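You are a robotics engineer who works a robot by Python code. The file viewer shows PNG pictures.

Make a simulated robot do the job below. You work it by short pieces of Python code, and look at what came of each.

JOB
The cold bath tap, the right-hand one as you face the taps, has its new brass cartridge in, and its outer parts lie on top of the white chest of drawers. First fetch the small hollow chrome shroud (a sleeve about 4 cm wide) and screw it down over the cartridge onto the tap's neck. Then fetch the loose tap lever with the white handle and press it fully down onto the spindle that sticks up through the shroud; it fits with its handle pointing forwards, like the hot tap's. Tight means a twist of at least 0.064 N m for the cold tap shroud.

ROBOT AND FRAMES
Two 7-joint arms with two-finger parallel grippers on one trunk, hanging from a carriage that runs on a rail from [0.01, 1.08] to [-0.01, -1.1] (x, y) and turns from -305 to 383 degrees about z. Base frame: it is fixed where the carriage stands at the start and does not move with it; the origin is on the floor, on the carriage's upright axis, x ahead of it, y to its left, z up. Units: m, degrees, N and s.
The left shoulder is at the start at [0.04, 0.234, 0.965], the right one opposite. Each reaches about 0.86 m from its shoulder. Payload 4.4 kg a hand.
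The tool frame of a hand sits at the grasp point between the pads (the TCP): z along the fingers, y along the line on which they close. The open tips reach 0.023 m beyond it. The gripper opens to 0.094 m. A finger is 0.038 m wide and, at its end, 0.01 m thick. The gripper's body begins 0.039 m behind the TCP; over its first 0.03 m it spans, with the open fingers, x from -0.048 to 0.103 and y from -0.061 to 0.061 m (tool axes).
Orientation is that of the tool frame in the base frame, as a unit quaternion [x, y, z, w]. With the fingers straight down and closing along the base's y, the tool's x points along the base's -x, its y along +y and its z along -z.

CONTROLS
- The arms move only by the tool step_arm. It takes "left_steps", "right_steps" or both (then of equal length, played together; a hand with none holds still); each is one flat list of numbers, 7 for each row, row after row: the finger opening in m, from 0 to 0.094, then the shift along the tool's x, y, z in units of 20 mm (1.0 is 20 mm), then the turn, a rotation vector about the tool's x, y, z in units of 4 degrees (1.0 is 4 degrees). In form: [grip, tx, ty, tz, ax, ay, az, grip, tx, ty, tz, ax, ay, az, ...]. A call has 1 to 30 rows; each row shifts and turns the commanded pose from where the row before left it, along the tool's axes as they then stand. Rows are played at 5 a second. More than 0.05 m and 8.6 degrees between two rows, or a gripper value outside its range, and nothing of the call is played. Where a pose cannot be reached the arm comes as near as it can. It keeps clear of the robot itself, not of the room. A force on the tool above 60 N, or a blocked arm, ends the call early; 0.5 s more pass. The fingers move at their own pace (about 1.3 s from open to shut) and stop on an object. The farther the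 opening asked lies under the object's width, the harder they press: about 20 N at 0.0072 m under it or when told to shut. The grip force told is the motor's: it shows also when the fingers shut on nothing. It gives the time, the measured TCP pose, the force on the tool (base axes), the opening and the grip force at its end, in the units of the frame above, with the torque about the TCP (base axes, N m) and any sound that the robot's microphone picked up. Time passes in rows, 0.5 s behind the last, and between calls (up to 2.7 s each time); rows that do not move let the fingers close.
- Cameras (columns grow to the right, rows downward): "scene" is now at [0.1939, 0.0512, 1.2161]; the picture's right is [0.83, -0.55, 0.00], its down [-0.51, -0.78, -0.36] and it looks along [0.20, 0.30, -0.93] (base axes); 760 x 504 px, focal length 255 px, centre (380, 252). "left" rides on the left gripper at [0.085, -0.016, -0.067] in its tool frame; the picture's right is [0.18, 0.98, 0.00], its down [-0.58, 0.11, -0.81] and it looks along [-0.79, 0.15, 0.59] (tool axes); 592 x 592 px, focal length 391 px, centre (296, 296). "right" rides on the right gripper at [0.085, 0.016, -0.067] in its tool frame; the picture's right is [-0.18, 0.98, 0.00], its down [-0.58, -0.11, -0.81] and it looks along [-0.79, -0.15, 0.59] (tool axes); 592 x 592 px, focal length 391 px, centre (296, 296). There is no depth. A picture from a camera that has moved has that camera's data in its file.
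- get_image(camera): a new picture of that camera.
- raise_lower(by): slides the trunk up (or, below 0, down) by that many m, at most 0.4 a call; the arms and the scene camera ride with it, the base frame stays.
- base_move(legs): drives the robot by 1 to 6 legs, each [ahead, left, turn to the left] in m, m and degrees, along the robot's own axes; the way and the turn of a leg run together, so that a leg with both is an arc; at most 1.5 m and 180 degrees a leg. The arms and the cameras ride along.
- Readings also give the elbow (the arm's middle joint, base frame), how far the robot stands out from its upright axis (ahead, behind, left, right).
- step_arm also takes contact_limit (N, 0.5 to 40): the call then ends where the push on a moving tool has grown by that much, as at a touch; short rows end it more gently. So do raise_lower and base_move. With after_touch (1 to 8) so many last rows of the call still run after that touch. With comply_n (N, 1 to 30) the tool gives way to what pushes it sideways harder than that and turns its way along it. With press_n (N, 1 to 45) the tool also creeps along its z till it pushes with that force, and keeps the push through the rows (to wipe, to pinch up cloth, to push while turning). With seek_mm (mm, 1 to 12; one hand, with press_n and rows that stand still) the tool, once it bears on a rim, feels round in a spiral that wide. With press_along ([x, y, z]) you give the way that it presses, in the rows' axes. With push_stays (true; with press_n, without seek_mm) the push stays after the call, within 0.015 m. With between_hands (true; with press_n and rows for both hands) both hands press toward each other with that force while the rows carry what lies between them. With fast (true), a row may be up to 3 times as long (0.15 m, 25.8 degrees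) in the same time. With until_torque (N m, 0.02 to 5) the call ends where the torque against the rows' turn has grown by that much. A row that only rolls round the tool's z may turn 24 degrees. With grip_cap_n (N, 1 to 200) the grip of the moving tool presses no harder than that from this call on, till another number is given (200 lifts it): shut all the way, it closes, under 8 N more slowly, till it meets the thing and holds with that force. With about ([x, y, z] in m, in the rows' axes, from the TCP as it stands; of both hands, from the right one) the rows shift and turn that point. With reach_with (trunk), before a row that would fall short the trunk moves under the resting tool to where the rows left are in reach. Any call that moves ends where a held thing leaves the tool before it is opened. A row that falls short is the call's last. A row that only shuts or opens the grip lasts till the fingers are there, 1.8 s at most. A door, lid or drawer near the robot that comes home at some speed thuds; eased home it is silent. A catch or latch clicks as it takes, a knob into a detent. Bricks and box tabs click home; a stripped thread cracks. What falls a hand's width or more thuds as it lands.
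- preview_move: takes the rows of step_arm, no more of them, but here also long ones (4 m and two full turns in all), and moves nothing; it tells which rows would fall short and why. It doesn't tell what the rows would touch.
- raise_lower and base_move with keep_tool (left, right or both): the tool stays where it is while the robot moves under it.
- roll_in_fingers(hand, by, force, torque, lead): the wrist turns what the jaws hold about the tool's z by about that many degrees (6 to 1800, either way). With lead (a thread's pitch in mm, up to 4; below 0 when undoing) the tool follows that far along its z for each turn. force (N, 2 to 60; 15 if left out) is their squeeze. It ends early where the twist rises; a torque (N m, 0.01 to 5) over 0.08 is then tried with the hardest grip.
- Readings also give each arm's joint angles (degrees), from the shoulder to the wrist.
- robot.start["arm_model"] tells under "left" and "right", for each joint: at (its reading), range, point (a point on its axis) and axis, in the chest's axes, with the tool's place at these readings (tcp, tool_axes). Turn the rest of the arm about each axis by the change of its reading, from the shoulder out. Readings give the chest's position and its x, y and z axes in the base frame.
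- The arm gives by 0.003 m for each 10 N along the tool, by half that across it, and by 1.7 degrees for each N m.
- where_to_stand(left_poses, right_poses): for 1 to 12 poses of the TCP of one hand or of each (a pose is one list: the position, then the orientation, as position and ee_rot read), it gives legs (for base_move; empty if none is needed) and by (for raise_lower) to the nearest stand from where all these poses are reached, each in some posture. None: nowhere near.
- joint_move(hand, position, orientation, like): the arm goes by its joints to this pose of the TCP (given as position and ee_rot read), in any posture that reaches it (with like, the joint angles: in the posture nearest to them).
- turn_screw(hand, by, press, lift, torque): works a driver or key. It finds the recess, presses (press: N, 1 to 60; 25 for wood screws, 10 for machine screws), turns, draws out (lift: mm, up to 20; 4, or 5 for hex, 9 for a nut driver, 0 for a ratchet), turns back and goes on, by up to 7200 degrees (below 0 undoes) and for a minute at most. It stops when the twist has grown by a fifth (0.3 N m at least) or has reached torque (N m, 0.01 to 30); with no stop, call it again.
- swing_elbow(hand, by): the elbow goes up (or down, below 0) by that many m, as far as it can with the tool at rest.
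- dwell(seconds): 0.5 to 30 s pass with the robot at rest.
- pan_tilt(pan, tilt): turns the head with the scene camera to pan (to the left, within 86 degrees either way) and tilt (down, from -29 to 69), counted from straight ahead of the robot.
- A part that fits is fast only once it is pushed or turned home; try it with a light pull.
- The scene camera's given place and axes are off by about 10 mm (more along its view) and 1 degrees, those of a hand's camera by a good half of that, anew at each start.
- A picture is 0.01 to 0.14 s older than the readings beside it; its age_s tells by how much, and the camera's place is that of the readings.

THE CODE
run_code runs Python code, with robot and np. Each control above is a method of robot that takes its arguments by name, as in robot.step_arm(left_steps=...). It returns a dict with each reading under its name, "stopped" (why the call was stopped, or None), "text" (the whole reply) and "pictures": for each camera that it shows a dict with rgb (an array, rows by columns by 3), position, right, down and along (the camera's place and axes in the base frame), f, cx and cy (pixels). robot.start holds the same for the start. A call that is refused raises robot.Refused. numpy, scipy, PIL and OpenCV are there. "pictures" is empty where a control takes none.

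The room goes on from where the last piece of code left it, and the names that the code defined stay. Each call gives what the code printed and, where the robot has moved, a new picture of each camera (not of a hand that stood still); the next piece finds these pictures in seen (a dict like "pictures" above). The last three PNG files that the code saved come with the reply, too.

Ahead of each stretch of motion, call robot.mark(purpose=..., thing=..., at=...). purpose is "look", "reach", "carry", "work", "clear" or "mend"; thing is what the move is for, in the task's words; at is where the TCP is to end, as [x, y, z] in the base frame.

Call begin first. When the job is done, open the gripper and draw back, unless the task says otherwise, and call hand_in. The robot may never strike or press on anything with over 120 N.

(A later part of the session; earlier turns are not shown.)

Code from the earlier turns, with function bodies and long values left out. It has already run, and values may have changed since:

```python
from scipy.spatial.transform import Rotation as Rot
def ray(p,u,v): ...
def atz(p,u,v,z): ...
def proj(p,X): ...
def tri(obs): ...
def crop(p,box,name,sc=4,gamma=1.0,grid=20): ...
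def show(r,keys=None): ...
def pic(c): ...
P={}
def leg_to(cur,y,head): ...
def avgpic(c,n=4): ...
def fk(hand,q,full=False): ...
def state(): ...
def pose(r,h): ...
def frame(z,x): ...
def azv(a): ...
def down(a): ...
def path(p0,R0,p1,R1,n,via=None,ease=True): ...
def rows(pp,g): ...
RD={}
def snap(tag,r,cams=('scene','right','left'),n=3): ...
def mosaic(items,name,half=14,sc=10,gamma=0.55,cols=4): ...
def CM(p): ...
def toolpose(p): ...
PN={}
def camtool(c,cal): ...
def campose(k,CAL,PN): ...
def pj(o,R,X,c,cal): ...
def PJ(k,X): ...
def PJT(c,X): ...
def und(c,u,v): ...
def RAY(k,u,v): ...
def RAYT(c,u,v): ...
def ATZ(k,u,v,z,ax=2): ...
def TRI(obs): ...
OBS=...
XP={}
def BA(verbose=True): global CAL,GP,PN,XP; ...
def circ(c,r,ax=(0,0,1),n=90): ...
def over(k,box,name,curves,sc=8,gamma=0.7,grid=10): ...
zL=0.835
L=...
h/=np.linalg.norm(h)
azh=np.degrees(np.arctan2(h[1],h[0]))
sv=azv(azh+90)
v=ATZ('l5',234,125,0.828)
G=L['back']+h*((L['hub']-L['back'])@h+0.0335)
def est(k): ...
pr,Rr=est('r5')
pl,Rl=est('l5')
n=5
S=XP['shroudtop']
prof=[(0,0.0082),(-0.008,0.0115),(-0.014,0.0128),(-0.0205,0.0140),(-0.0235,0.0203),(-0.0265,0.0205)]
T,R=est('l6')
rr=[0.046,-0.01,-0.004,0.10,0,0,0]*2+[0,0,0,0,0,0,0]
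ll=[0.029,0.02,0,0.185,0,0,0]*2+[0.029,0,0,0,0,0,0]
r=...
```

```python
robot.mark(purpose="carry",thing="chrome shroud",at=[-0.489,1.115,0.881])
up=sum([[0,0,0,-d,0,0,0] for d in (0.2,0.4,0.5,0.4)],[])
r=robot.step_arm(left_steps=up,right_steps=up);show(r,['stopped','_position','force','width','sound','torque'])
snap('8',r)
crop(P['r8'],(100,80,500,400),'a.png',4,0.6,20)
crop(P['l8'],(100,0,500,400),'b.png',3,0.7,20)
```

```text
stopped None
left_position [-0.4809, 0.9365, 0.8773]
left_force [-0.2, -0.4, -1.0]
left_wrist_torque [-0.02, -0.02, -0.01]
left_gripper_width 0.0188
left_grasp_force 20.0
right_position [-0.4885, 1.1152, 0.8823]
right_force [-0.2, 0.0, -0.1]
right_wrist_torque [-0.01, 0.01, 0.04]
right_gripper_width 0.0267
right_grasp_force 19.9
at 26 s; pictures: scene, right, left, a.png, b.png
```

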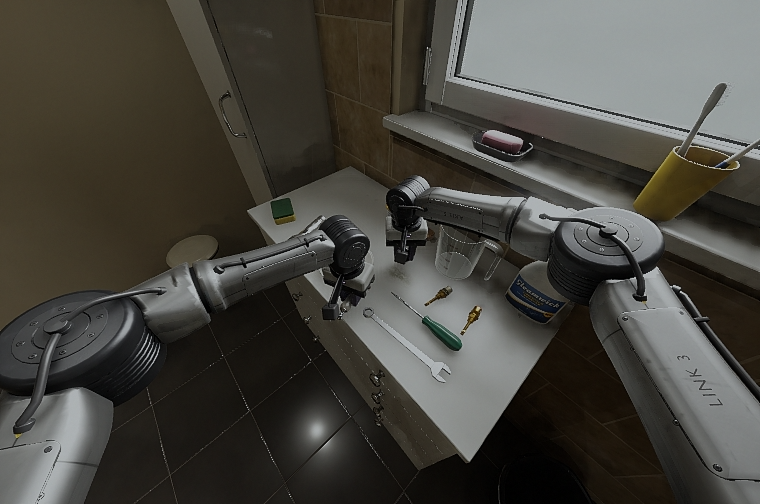

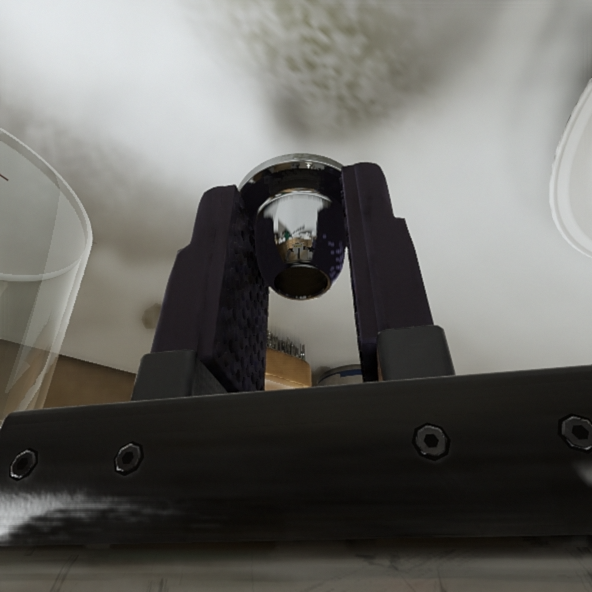

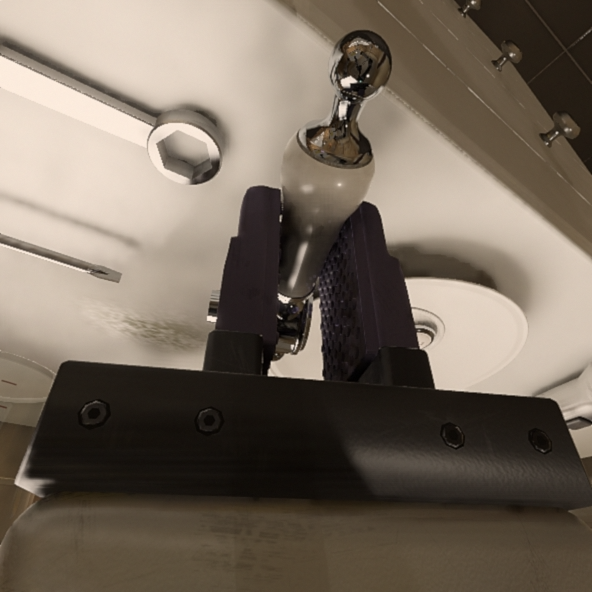

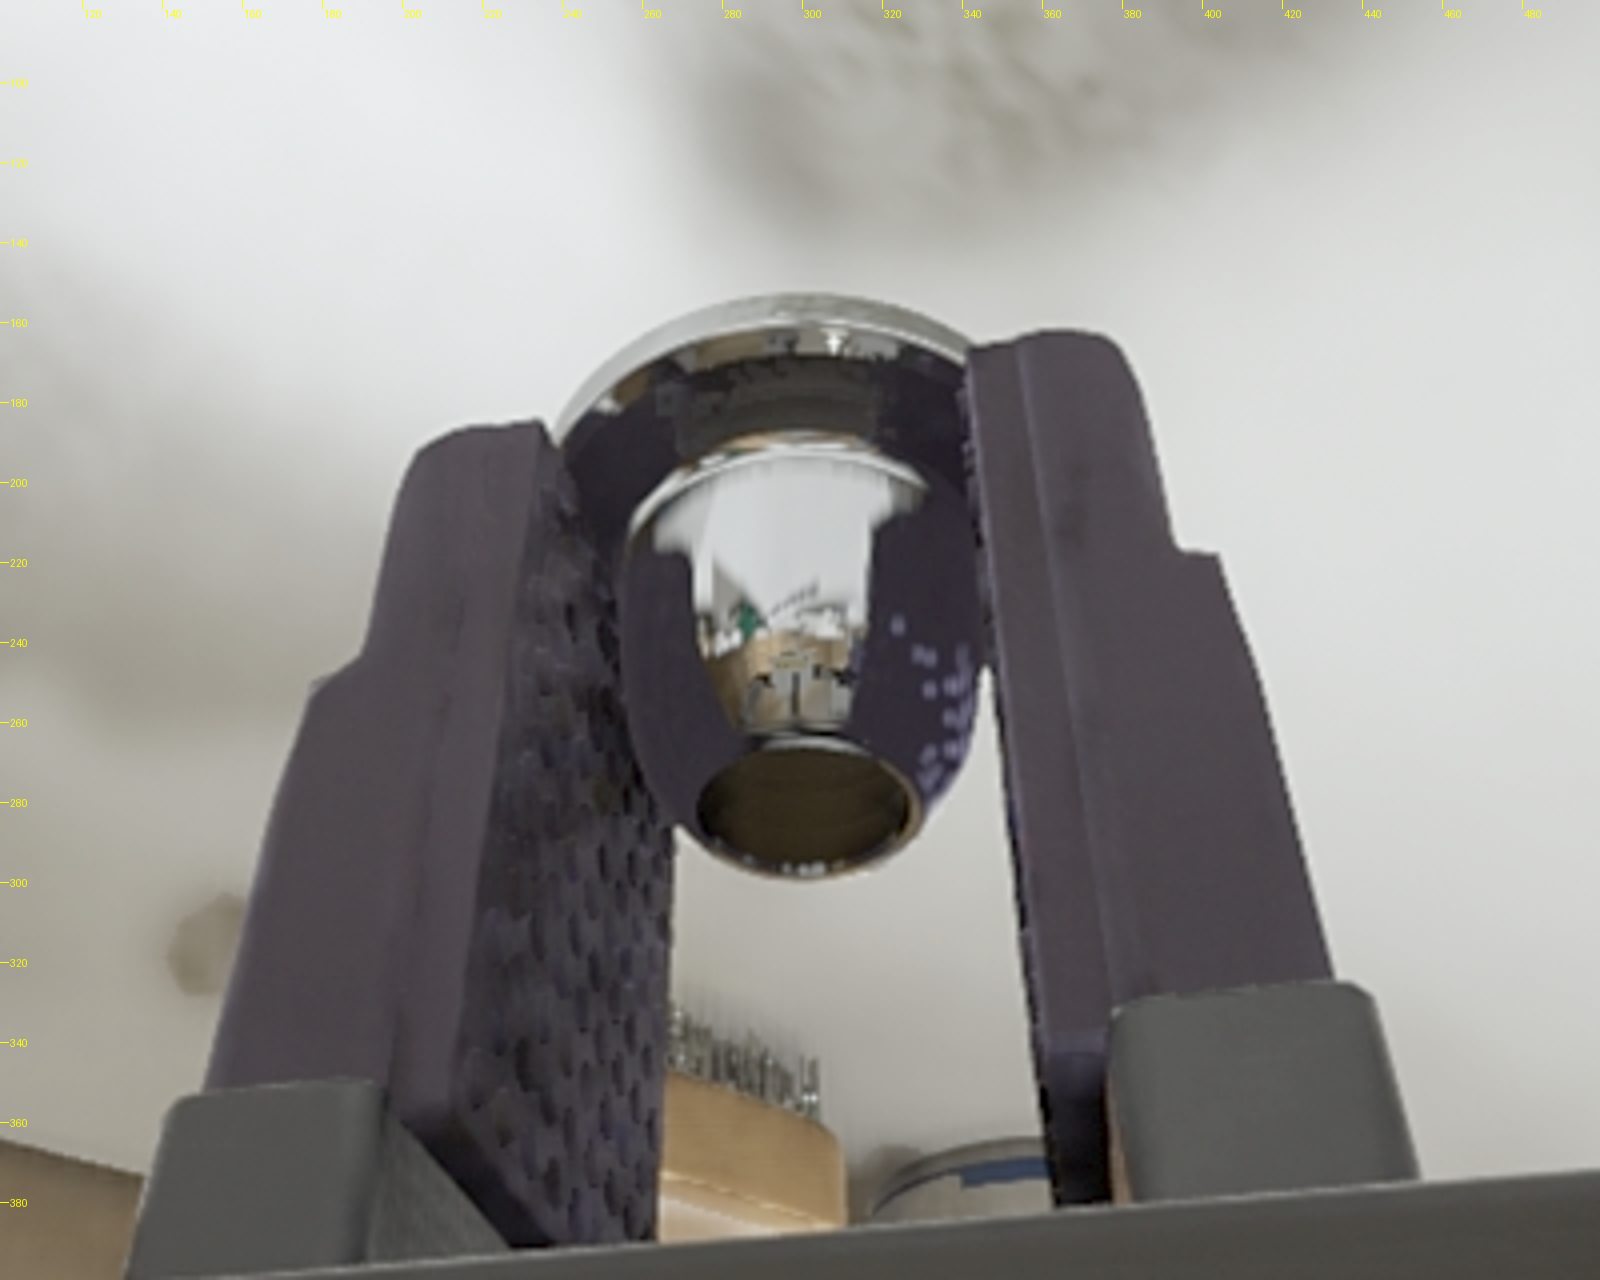

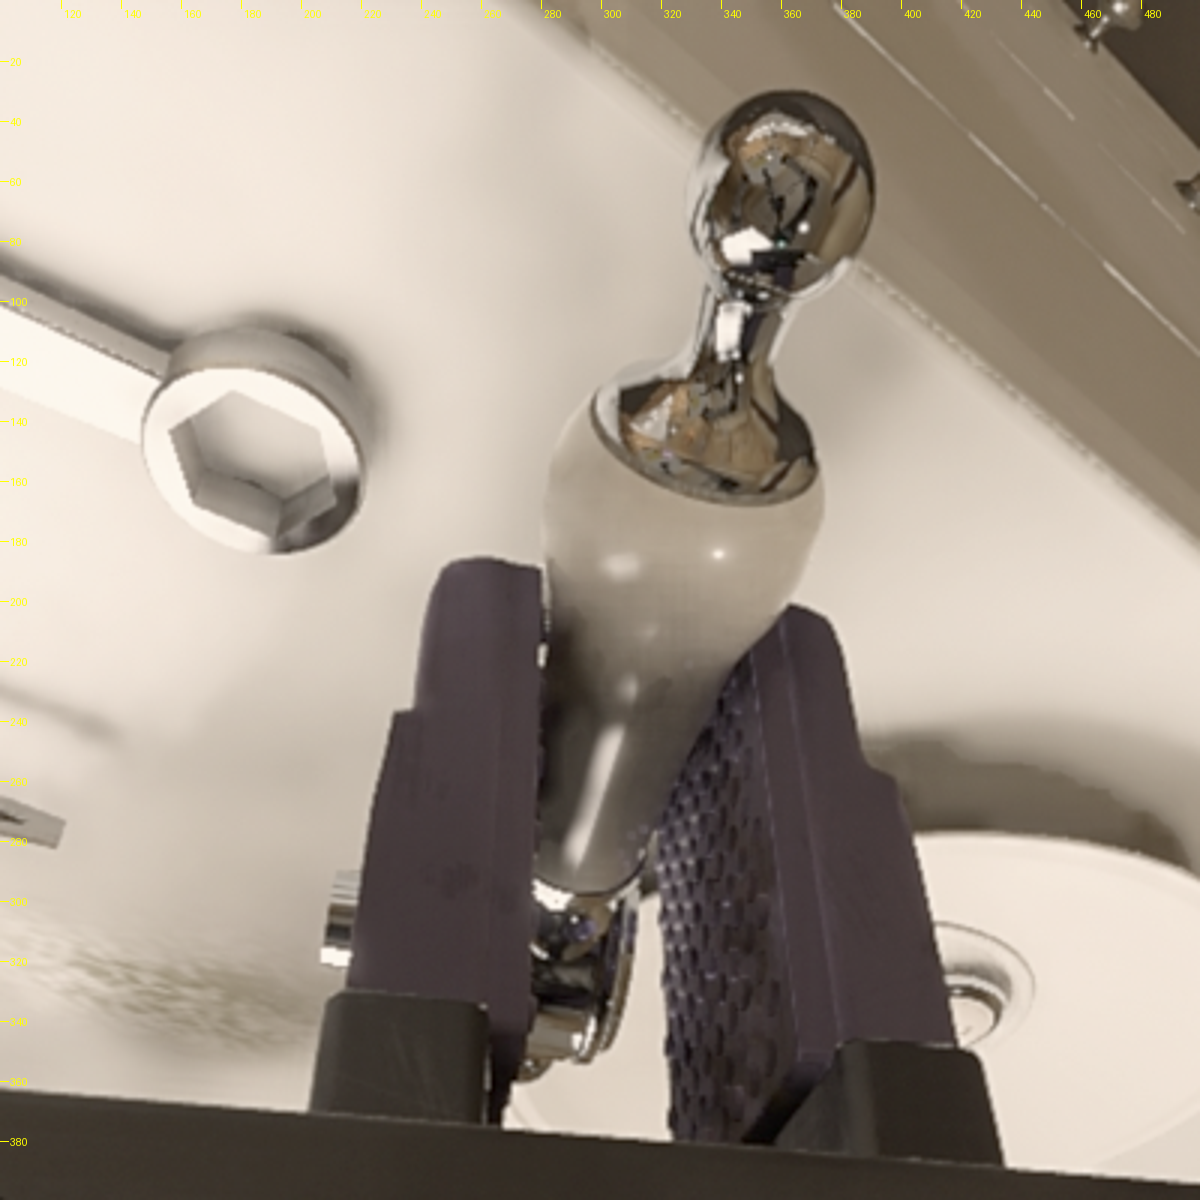

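```python
def wristcurves(tag,h,rad,hl):
    r_=RD[tag];T,R=pose(r_,h);W=T+R.apply([0,0,-0.162]);E=np.array(r_[h+'_elbow'])
    q=r_[h+'_joint angles'];Tf,Rf,pts=fk(h,q,True);Rc=np.array(r_['chest axes']).T
    fa=Rc@(pts[5]-pts[4]);ax=np.cross(fa,R.apply([0,0,1]));ax/=np.linalg.norm(ax)
    box=lambda x0,x1,y,z:np.array([T+R.apply([a,b,z]) for a in np.linspace(x0,x1,12) for b in(-y,y)]+[T+R.apply([a,b,z]) for b in np.linspace(-y,y,16) for a in(x0,x1)])
    return [circ(W+ax*hl,rad,ax,50),circ(W-ax*hl,rad,ax,50),box(-0.03,0.03,0.049,-0.098),circ(T+R.apply([0,0,-0.11]),0.037,R.apply([0,0,1]),40)]
over('s4',(270,125,470,325),'a.png',[PJ('s4',c) for h in('right','left') for c in wristcurves('4',h,0.035,0.045)+[np.zeros((1,3))]],sc=7,gamma=0.55)
over('s8',(280,160,480,345),'b.png',[PJ('s8',c) for h in('right','left') for c in wristcurves('8',h,0.035,0.045)+[np.zeros((1,3))]],sc=7,gamma=0.55)
for nm,a,b in [('cradle R end',(369,221),(256,184)),('riser top',(357,231.5),(295,166)),('div hub',(363.5,272),(293,77)),('div bulb',(369,287),(302,12)),('flange',(390,269.5),(221.5,72)),('shelf corner',(440,196),(36,187)),('wall',(371.5,200),(232,238))]:
    print(nm,np.round(TRI([('s1',*a),('r0',*b)]),4))
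print('div tip',TRI([('s1',371.5,296),('s0',684,385)]),'hot tip',TRI([('s1',360,305),('s0',664,367)]))
```

```text
cradle R end [ 0.7347 -0.3639  0.8517]
riser top [ 0.7284 -0.319   0.8397]
div hub [ 0.6938 -0.3141  0.7135]
div bulb [ 0.6262 -0.2908  0.726 ]
flange [ 0.6872 -0.4069  0.6751]
shelf corner [ 0.6632 -0.5606  0.8976]
wall [ 0.7808 -0.4041  0.8822]
div tip [ 0.60841529 -0.2851447   0.71025681] hot tip [ 0.58909173 -0.23721256  0.72964118]
at 26 s; pictures: a.png, b.png
```

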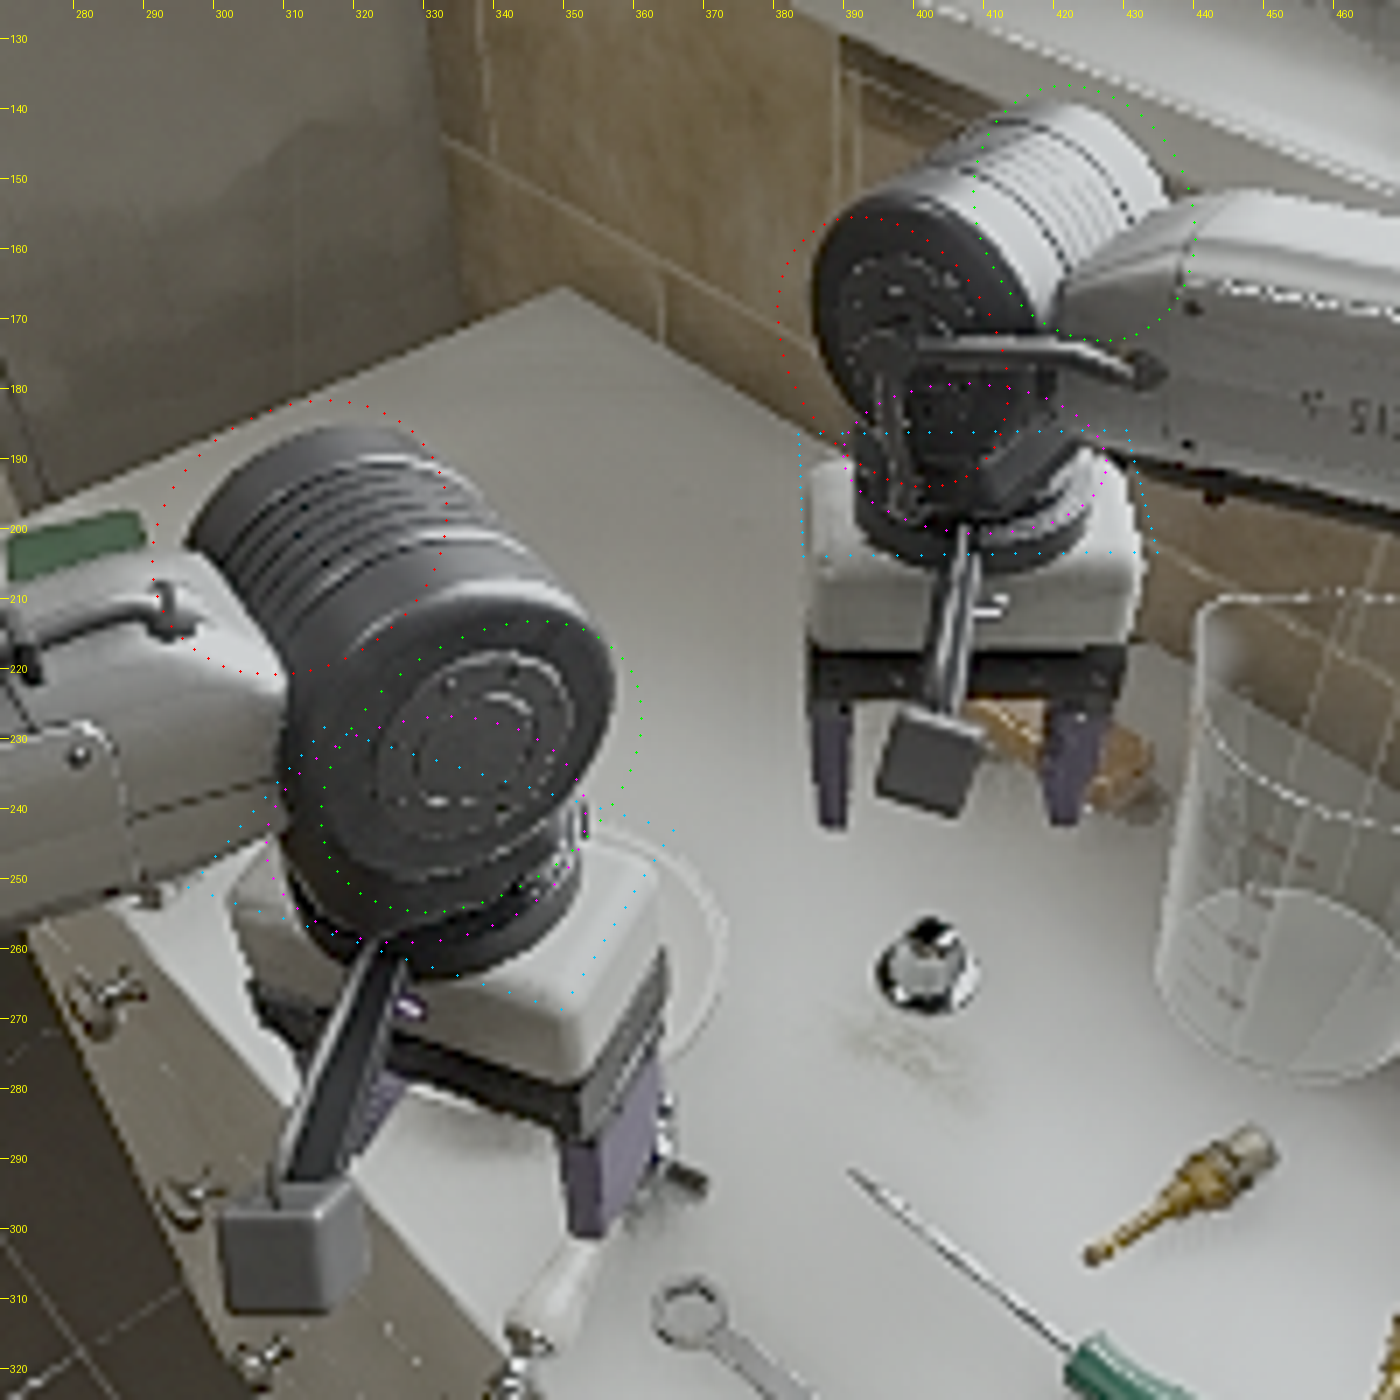

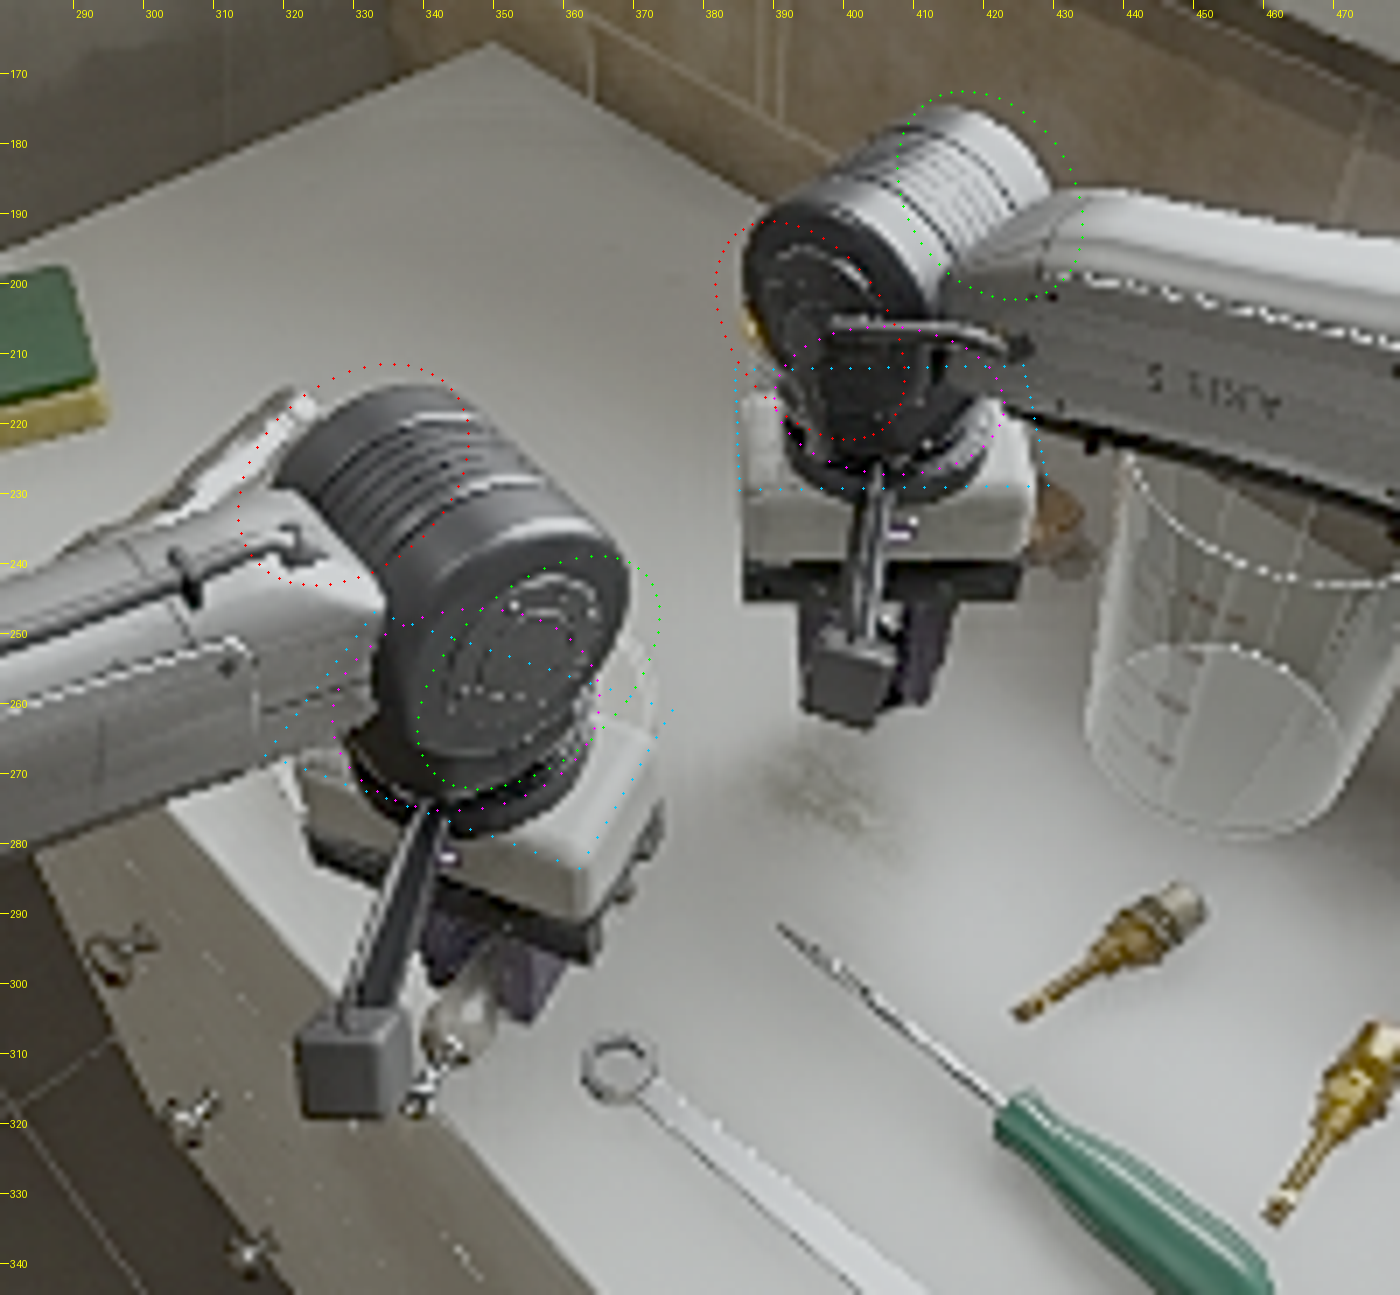

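```python
def rob2base(r,v):
    x,y,hd=r['robot x, y, heading'];return np.array([x,y,0])+Rot.from_euler('z',hd,degrees=True).apply(v)
def side(a): return frame(azv(a),azv(a+90))
hd=r['robot x, y, heading'][2]
pr,Rr=pose(r,'right');pl,Rl=pose(r,'left')
tr=rob2base(r,[0.55,-0.18,1.02]);tl=rob2base(r,[0.645,0.21,1.02]);print(tr,tl,side(0).as_matrix())
n=18
rr=rows(path(pr,Rr,tr,down(hd+178),n,via=[pr+[0.01,-0.02,0.11]]),0)
lp=path(pl,Rl,tl,side(hd+15),n,via=[pl+[-0.02,-0.02,0.11]]);ll=rows(lp,0)
pv=robot.preview_move(left_steps=ll,right_steps=rr);print(pv['text'],np.abs(np.array(ll).reshape(-1,7)).max(0))
if 'every row' in pv['text']:
    robot.mark(purpose="carry",thing="chrome shroud",at=list(map(float,tr)))
    r=robot.step_arm(left_steps=ll,right_steps=rr);print(r['text'])
```

```text
[-0.37939644  1.05747103  1.02      ] [-0.65868841  0.76916391  1.02      ] [[0. 0. 1.]
 [1. 0. 0.]
 [0. 1. 0.]]
every row is in reach [0.         0.79511953 0.9143162  0.52152536 1.55393862 0.55261658 0.55324071]
time_s: 30.5
left_position: [-0.658, 0.7685, 1.0217]
left_ee_rot: [-0.429, 0.564, 0.561, -0.429]
left_force: [0.4, 0.3, -0.6]
left_wrist_torque: [0.01, -0.02, -0.03]
left_gripper_width: 0.0188
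left_grasp_force: 19.5
left_joint angles: [108.0, 35.0, -124.8, 109.4, 3.9, -84.0, 27.4]
left_elbow: [-0.5131, 0.4327, 1.1679]
right_position: [-0.3809, 1.0585, 1.0188]
right_ee_rot: [0.96, -0.279, 0.0, 0.003]
right_force: [0.7, -0.9, -0.2]
right_wrist_torque: [0.0, -0.02, -0.01]
right_gripper_width: 0.0267
right_grasp_force: 20.1
right_joint angles: [114.4, 35.0, -110.4, 94.0, -70.4, 82.8, -123.8]
right_elbow: [-0.0706, 1.1651, 1.2072]
left joints allow a turn about the tool's z of: [220.0, -260.0]
right joints allow a turn about the tool's z of: [310.0, -50.0]
trunk travel left (down, up): [-0.382, 0.388]
robot x, y, heading: [0.0039, 0.6239, 149.6]
stands out: [0.672, 0.094, 0.508, 0.505]
chest position: [0.0055, 0.6261, 1.0846]
chest axes: [[-0.8626, 0.5059, -0.0001], [-0.5059, -0.8626, 0.0], [-0.0001, 0.0, 1.0]]
head pan, tilt: [-12.1, 48.0]
at 31 s; pictures: scene, right, left
```

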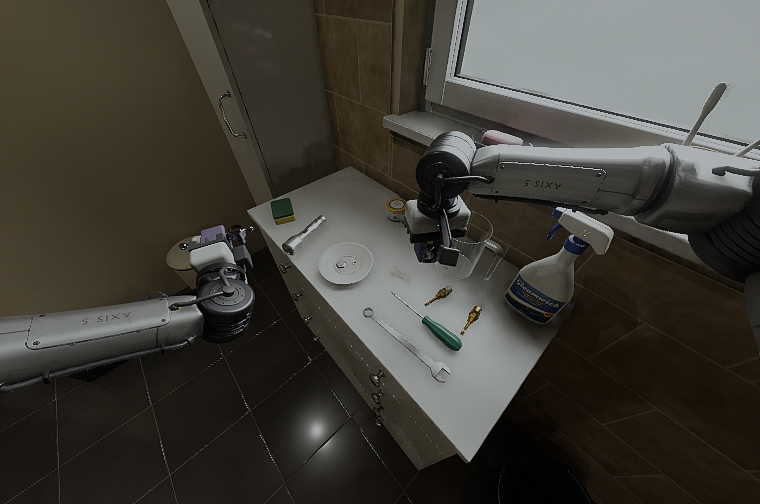

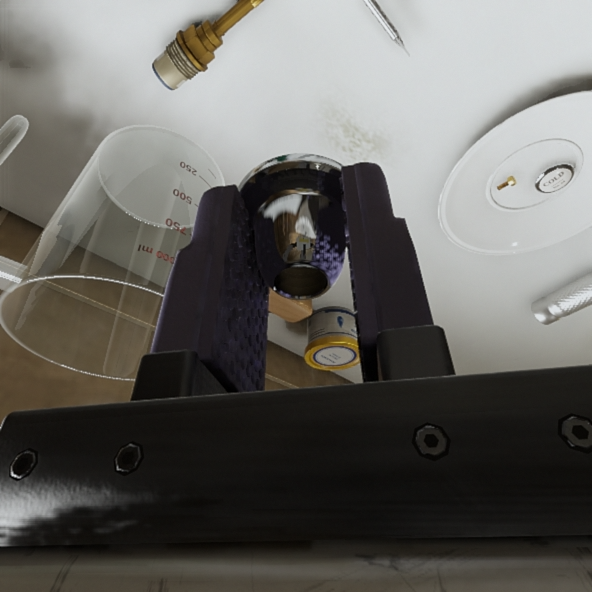

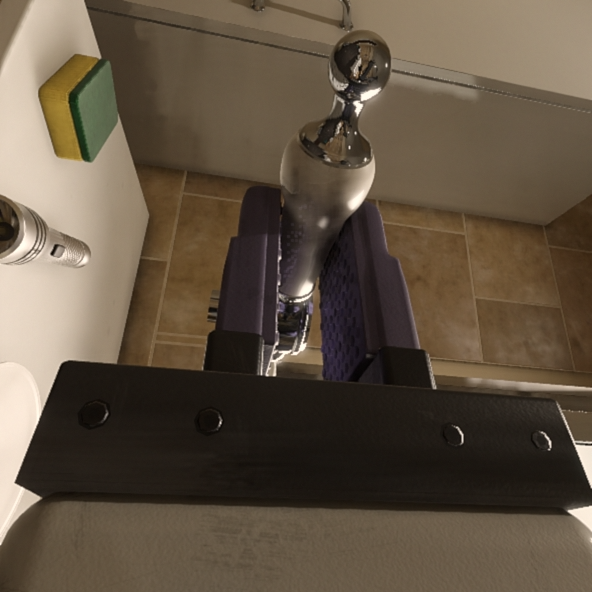

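```python
snap('9',r,('right','left'))
lg=leg_to(r['robot x, y, heading'],-0.53,30);print(lg)
robot.mark(purpose="carry",thing="chrome shroud",at=[0.56,-0.42,0.90])
r=robot.base_move(legs=[lg]);print(r['text'])
if r['stopped'] is None:
    r=robot.raise_lower(by=-0.12)
    r=robot.pan_tilt(pan=-30,tilt=40);print(r['text'])
    snap('10',r)
    crop(P['s10'],(230,130,530,380),'a.png',5,0.7,20)
    crop(P['r10'],(0,0,592,400),'b.png',3,0.7,20)
```

```text
[-1.39348962484511, 0.005717392429790069, -119.6]
time_s: 38.0
left_position: [0.4246, -0.061, 1.0212]
left_ee_rot: [0.257, 0.66, 0.658, 0.254]
left_force: [0.6, -0.5, -1.5]
left_wrist_torque: [0.0, 0.0, 0.0]
left_gripper_width: 0.0188
left_grasp_force: 20.4
left_joint angles: [108.0, 35.0, -124.8, 109.4, 4.0, -84.0, 27.4]
left_elbow: [0.0604, -0.0385, 1.1673]
right_position: [0.5574, -0.4412, 1.0177]
right_ee_rot: [-0.262, 0.965, 0.003, -0.001]
right_force: [-0.3, 0.2, 0.3]
right_wrist_torque: [-0.03, 0.01, 0.0]
right_gripper_width: 0.0267
right_grasp_force: 19.7
right_joint angles: [114.3, 35.0, -110.5, 94.0, -70.4, 82.8, -123.7]
right_elbow: [0.5118, -0.7631, 1.2096]
trunk travel left (down, up): [-0.383, 0.387]
robot x, y, heading: [-0.006, -0.5852, 32.3]
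stands out: [0.672, 0.094, 0.508, 0.505]
chest position: [-0.0059, -0.5872, 1.0867]
chest axes: [[0.8436, 0.5369, -0.0002], [-0.5369, 0.8436, -0.0002], [0.0, 0.0002, 1.0]]
head pan, tilt: [-12.1, 48.0]
cut short: leg 1
time_s: 41.2
left_position: [0.4236, -0.063, 0.9015]
left_ee_rot: [0.257, 0.66, 0.659, 0.255]
left_force: [0.6, 0.2, -1.7]
left_wrist_torque: [-0.04, 0.0, -0.02]
left_gripper_width: 0.0188
left_grasp_force: 19.8
left_joint angles: [108.1, 35.0, -124.9, 109.4, 4.0, -84.0, 27.5]
left_elbow: [0.0618, -0.0393, 1.0503]
right_position: [0.5548, -0.4411, 0.897]
right_ee_rot: [-0.262, 0.965, 0.003, -0.001]
right_force: [0.3, -0.4, -0.8]
right_wrist_torque: [-0.03, -0.03, -0.02]
right_gripper_width: 0.0267
right_grasp_force: 19.7
right_joint angles: [114.4, 35.0, -110.5, 94.1, -70.4, 82.8, -123.7]
right_elbow: [0.5085, -0.7628, 1.0884]
trunk travel left (down, up): [-0.263, 0.507]
robot x, y, heading: [-0.006, -0.5852, 32.3]
stands out: [0.672, 0.094, 0.507, 0.505]
chest position: [-0.0058, -0.587, 0.9666]
chest axes: [[0.8437, 0.5368, -0.0001], [-0.5368, 0.8437, 0.0], [0.0001, 0.0001, 1.0]]
head pan, tilt: [-30.0, 40.0]
at 41 s; pictures: scene, right, left, a.png, b.png
```

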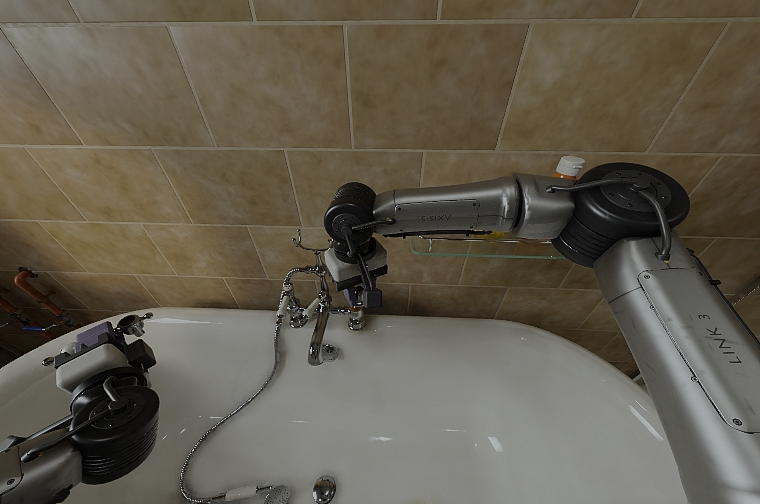

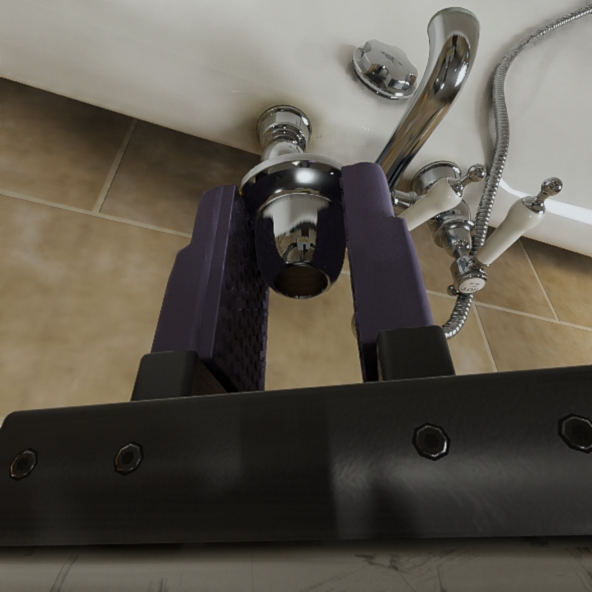

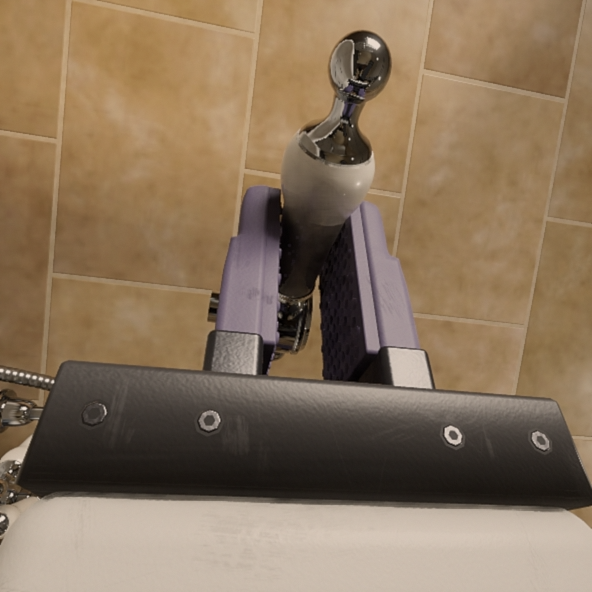

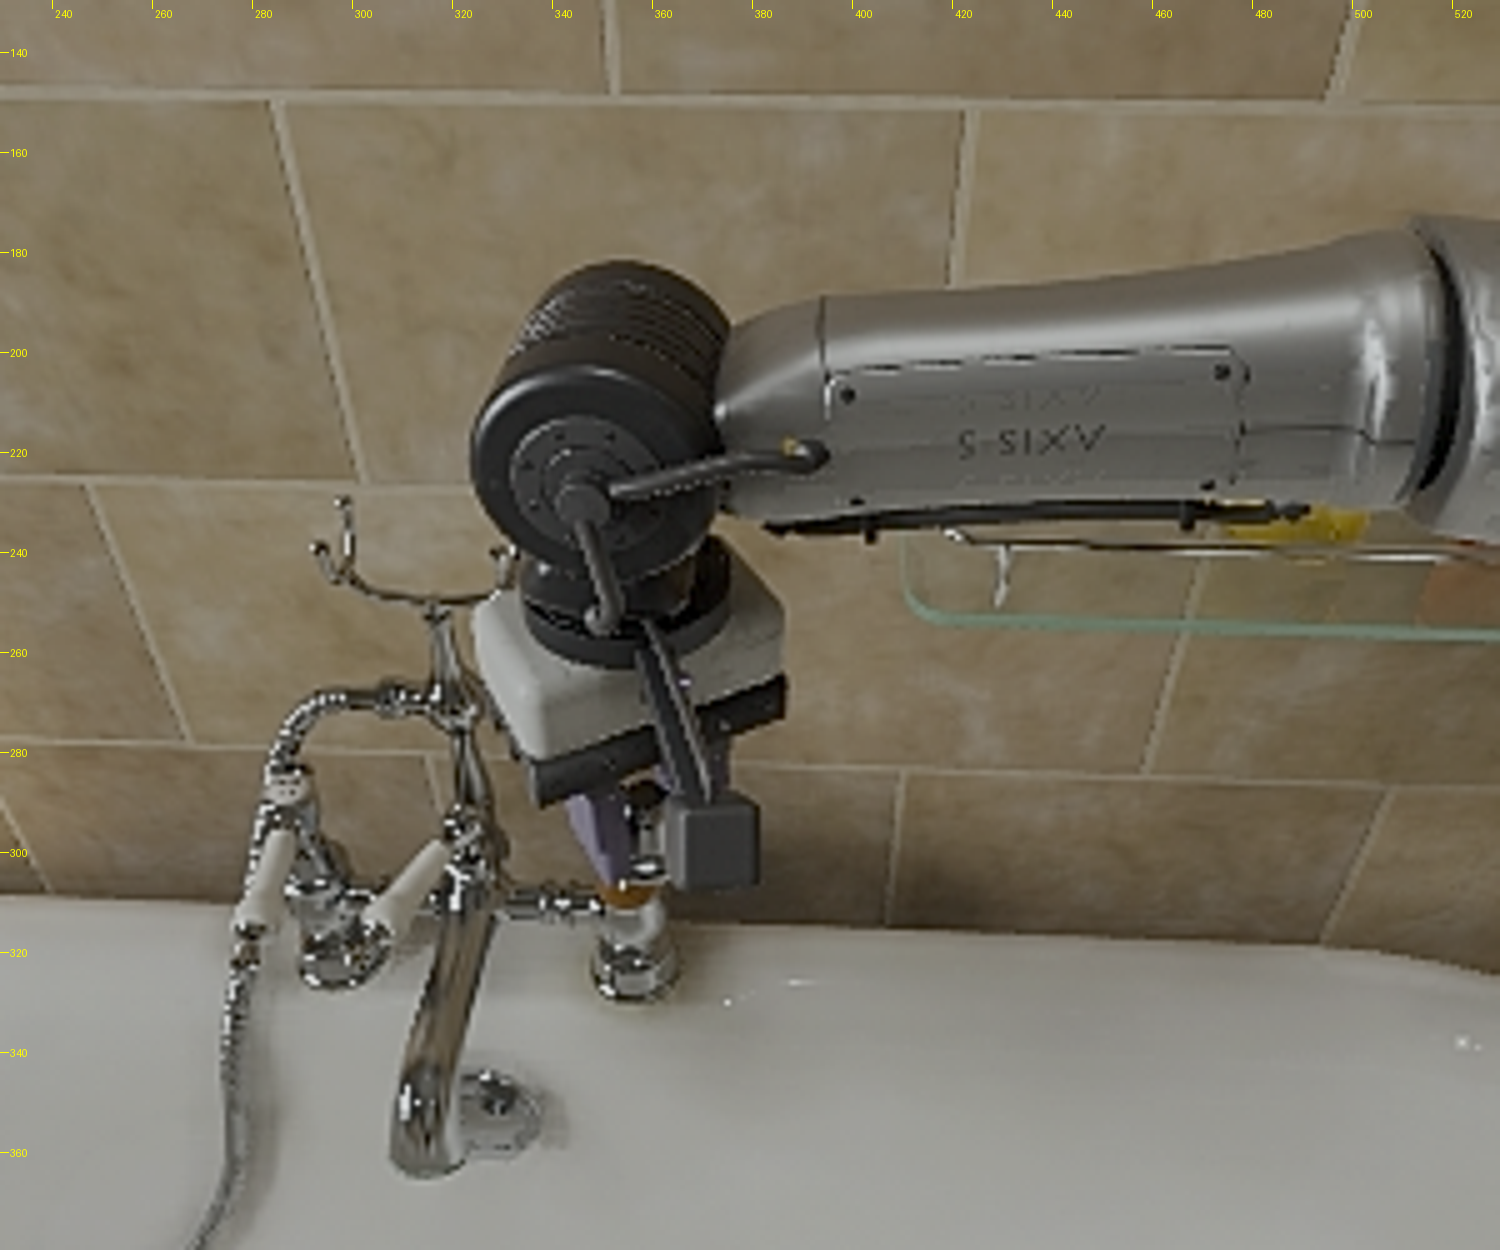

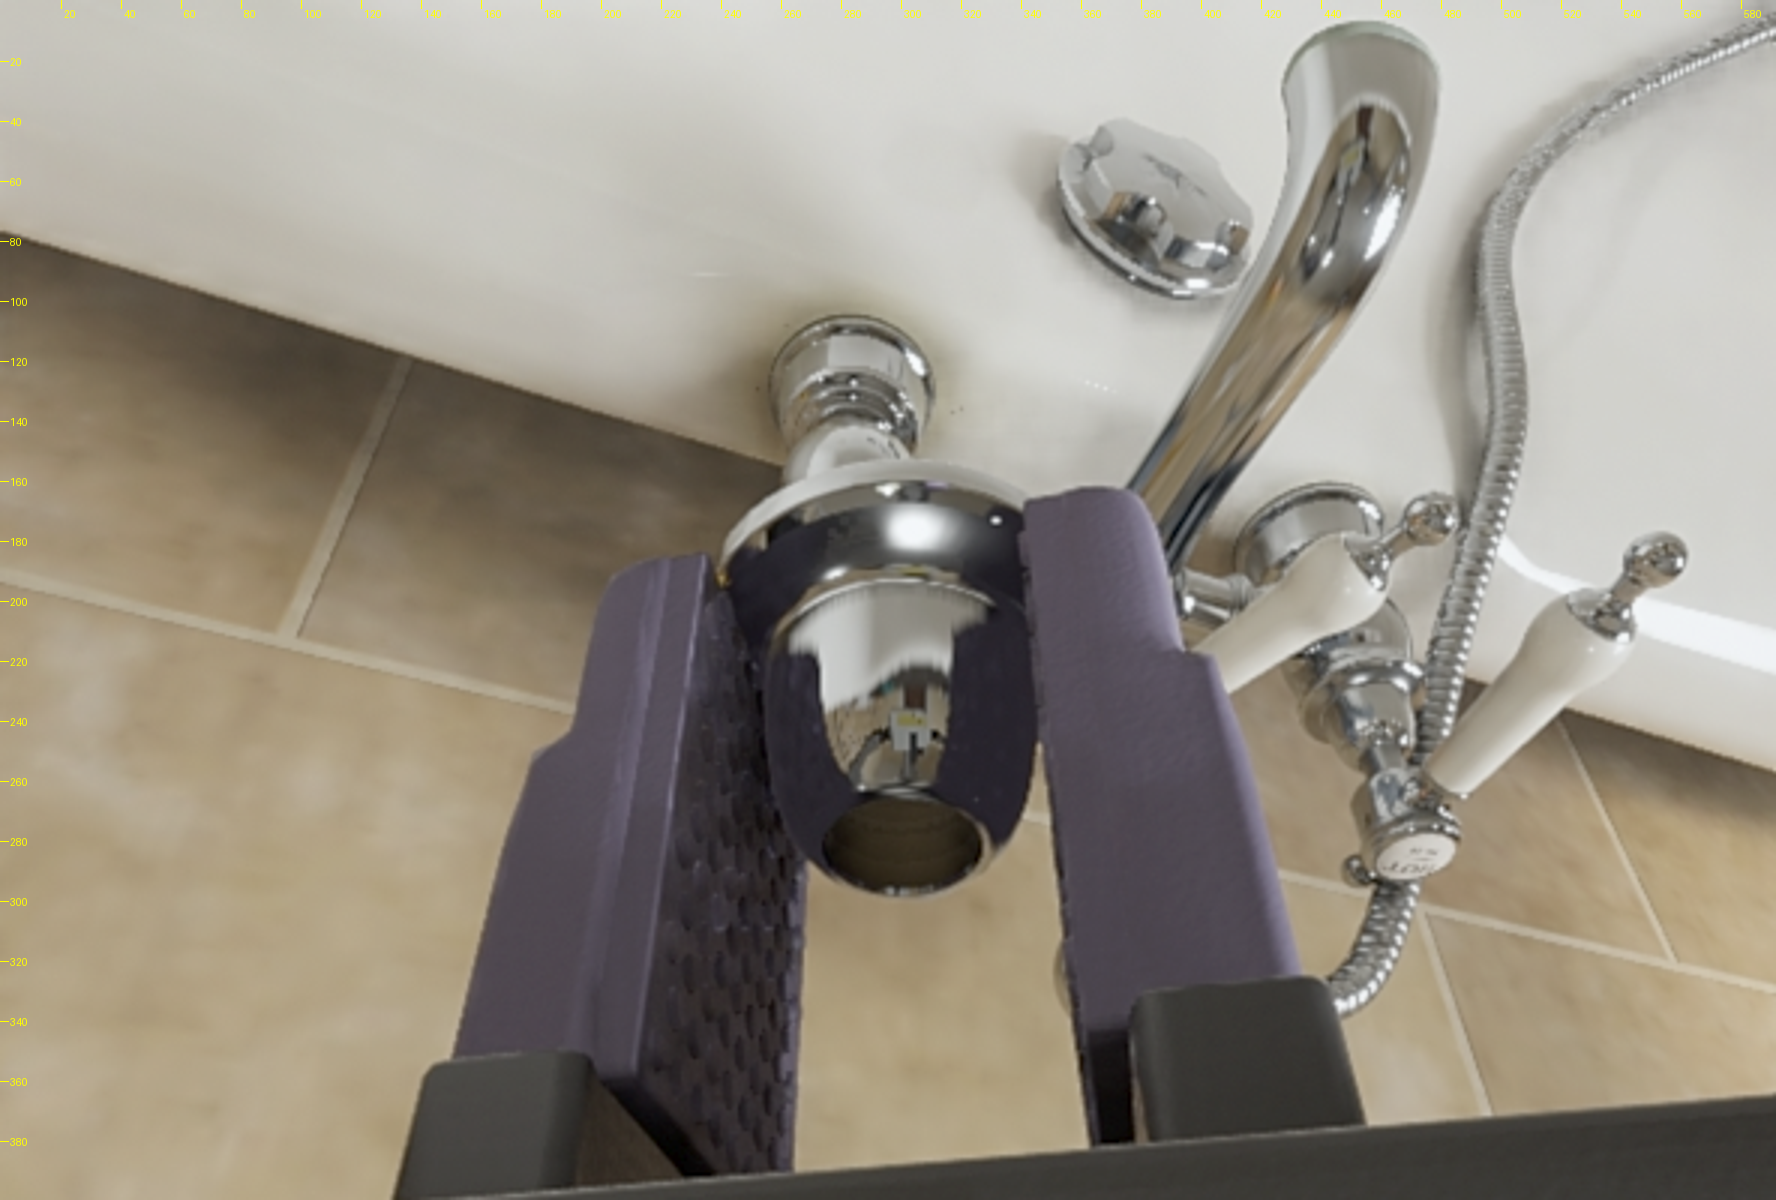

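```python
OBS['hotcap']+=[('r10',471.3,284.5,.7),('s10',287.5,287,.8)]
OBS['hottip']=[('r10',551.5,186,.6),('s10',278.5,321.8,.8),('s1',360,305.3,.8),('s0',664,367,.8)]
OBS['divtip']=[('r10',476.2,172,.6),('s1',371.5,296,1),('s0',684,385,.8)]
OBS['hotback']=[('r10',451.8,289.8,.8),('r0',371,87,.8)]
OBS['prongLf'].append(('s10',293.3,239,.7));OBS['prongLb'].append(('s10',298.3,229.8,.7));OBS['prongRf'].append(('s10',330.3,239.7,1))
OBS['t1']=[('r10',95,213.5,.8),('r0',241.5,143,.8),('s1',407,238,.8),('s10',410,283,.8)]
OBS['t2']=[('r0',341,121.5,.8),('s1',334,271,1.5),('s10',315.5,280,.8)]
OBS['t3']=[('r0',355,225,.8),('s1',324,216,.8),('s10',302,226.3,.8)]
OBS['t4']=[('r10',473,303.5,1),('s10',267,278.5,.8),('s1',287,292.5,1)]
OBS['cap'].append(('r9',555.3,180,1));OBS['screwtip'].append(('r9',498.5,186.5,1));OBS['tin'].append(('r9',333.5,355,1));OBS['sdtip'].append(('r9',408,53,2))
BA()
Tp=XP['spindle']
for p,a in [((0.655,-0.47,0.80),200),((0.66,-0.46,0.80),195),((0.64,-0.40,0.80),220),((0.65,-0.41,0.80),222),((0.67,-0.43,0.84),215)]:
    R=down(a);print(p,a,[np.round(PJT('right',R.inv().apply(Tp+[0,0,dz]-np.array(p)))) for dz in(0,-0.05)])
crop(P['s10'],(30,290,180,400),'a.png',9,0.7,10)
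crop(P['r10'],(400,150,580,320),'b.png',8,0.8,10)
```

```text
right screws [ 0.1 -0.1  0.1 -0.1 -0.2  0.1  0.1  0. ]
right fingers [-0.4 -0.2  0.2  0.1 -0.5  0.  -0.1  1.1 -0.4  0.  -0.1  0.2  0.4 -0.3  0.2  0.2  0.2 -0.1  0.4 -0.1]
left screws [ 0.1 -0.1 -0.2  0.1  0.1 -0.   0.   0. ]
left fingers [-0.2  0.  -0.7  0.3  0.1  0.  -0.  -1.   0.1  0.1 -0.5 -0.  -0.2 -0.3  0.5  0.3 -0.2  0.  -0.3  0.2]
l3 [] pn [ 0.  -0.1 -0.1]
l4 [] pn [-0.1 -0.1  0. ]
l5 [] pn [ 0.7  0.4 -0.4]
l6 [('backball', [1.4, 0.3]), ('hex4', [1.0, 0.5])] pn [-0.3 -0.1  0.4]
r0 [('hotcap', [0.5, -0.9]), ('t1', [-89.1, 15.6])] pn [-0.3 -0.1  0.2]
r10 [('t1', [1.1, -0.8])] pn [ 0.2  0.2 -0.3]
r3 [] pn [-0.1  0.1 -0. ]
r4 [] pn [-0.4 -0.   0.5]
r5 [] pn [ 0.3 -0.3 -0.3]
r6 [] pn [ 0.1  0.  -0.1]
r9 [] pn [-0.2  0.2 -0. ]
s0 [] pn [-0.2 -0.2 -0.1]
s1 [] pn [ 0.2 -0.2  0.2]
s10 [] pn [ 0.2 -0.3 -0.2]
s2 [] pn [0. 0. 0.]
s3 [] pn [-0.1 -0.4  0.2]
cost 285.0482413918405 g [ 0.0264 -0.0478  0.0215  0.0392  0.0183  0.023   0.0007]
right [-4.2 -1.7  4.5] [-0.13 -0.34  0.42] -0.0014 +- [0.5 0.2 0.6] [0.12 0.09 0.05] 0.0043
left [ 6.2 -3.3 -2.1] [0.01 0.   0.01] -0.0031 +- [0.6 0.3 0.7] [0.13 0.12 0.06] 0.0054
scene [ 1.  -0.6  1.5] [ 0.56 -0.13  0.39] 0.0022 +- [2.4 2.6 2.2] [0.22 0.16 0.11] 0.0027
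cap [-0.5973  0.9887  0.8326] [1.2 0.8 1.6]
screwtip [-0.5796  1.024   0.8276] [1.2 0.7 1.5]
shroudtop [-0.4892  1.1147  0.849 ] [0.8 0.9 1.5]
tin [-0.6479  1.2511  0.869 ] [2.1 1.8 1.9]
cornerFL [-1.0192  0.9017  0.8181] [6.9 2.7 5.6]
cornerBL [-1.0149  1.3472  0.817 ] [7.9 4.3 5.6]
cornerFR [-0.1227  0.8921  0.8171] [1.5 2.4 3.6]
tipball [-0.4566  0.8845  0.8335] [1.3 1.2 3.9]
backball [-0.504   0.9921  0.836 ] [1.2 1.9 1.9]
ring [-0.4411  0.9495  0.827 ] [0.7 2.5 3.9]
torch [-0.7342  0.9071  0.8426] [2.3 1.3 2.3]
spindle [ 0.69   -0.4095  0.7254] [4.4 3.  8.9]
prongRf [ 0.7022 -0.3607  0.8979] [2.7 1.3 3.3]
prongRb [ 0.7405 -0.3609  0.8972] [4.7 2.  5.1]
prongLf [ 0.7004 -0.2755  0.8999] [2.3 0.9 2.9]
prongLb [ 0.7393 -0.2757  0.8995] [2.8 1.  2.9]
hotcap [ 0.6886 -0.2275  0.7455] [1.3 1.1 1.6]
hex0 [-0.4355  0.9412  0.8279] [0.5 1.6 2.5]
hex1 [-0.4452  0.94    0.8284] [0.6 1.7 2.6]
hex4 [-0.4372  0.96    0.8247] [0.5 1.8 2.4]
hex5 [-0.4314  0.9497  0.8284] [0.5 1.7 2.3]
sdtip [-0.4402  1.0243  0.8325] [0.6 1.2 1.2]
hottip [ 0.5867 -0.2361  0.7331] [1.  1.1 1.5]
divtip [ 0.6032 -0.2824  0.7162] [1.1 1.1 1.7]
hotback [ 0.7141 -0.2247  0.7321] [1.7 1.4 2.1]
t1 [ 0.8012 -0.5691  0.6541] [7.1 2.6 6.9]
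t2 [ 0.791  -0.2637  0.6647] [4.8 1.5 7.2]
t3 [ 0.7977 -0.2624  0.8722] [3.8 1.2 3.6]
t4 [ 0.7979 -0.1073  0.6654] [3.2 2.9 3.3]
(0.655, -0.47, 0.8) 200 [array([415., 217.]), array([398., 154.])]
(0.66, -0.46, 0.8) 195 [array([407., 199.]), array([391., 136.])]
(0.64, -0.4, 0.8) 220 [array([227., 210.]), array([237., 146.])]
(0.65, -0.41, 0.8) 222 [array([254., 202.]), array([259., 138.])]
(0.67, -0.43, 0.84) 215 [array([320., 135.]), array([316.,  85.])]
at 41 s; pictures: a.png, b.png
```

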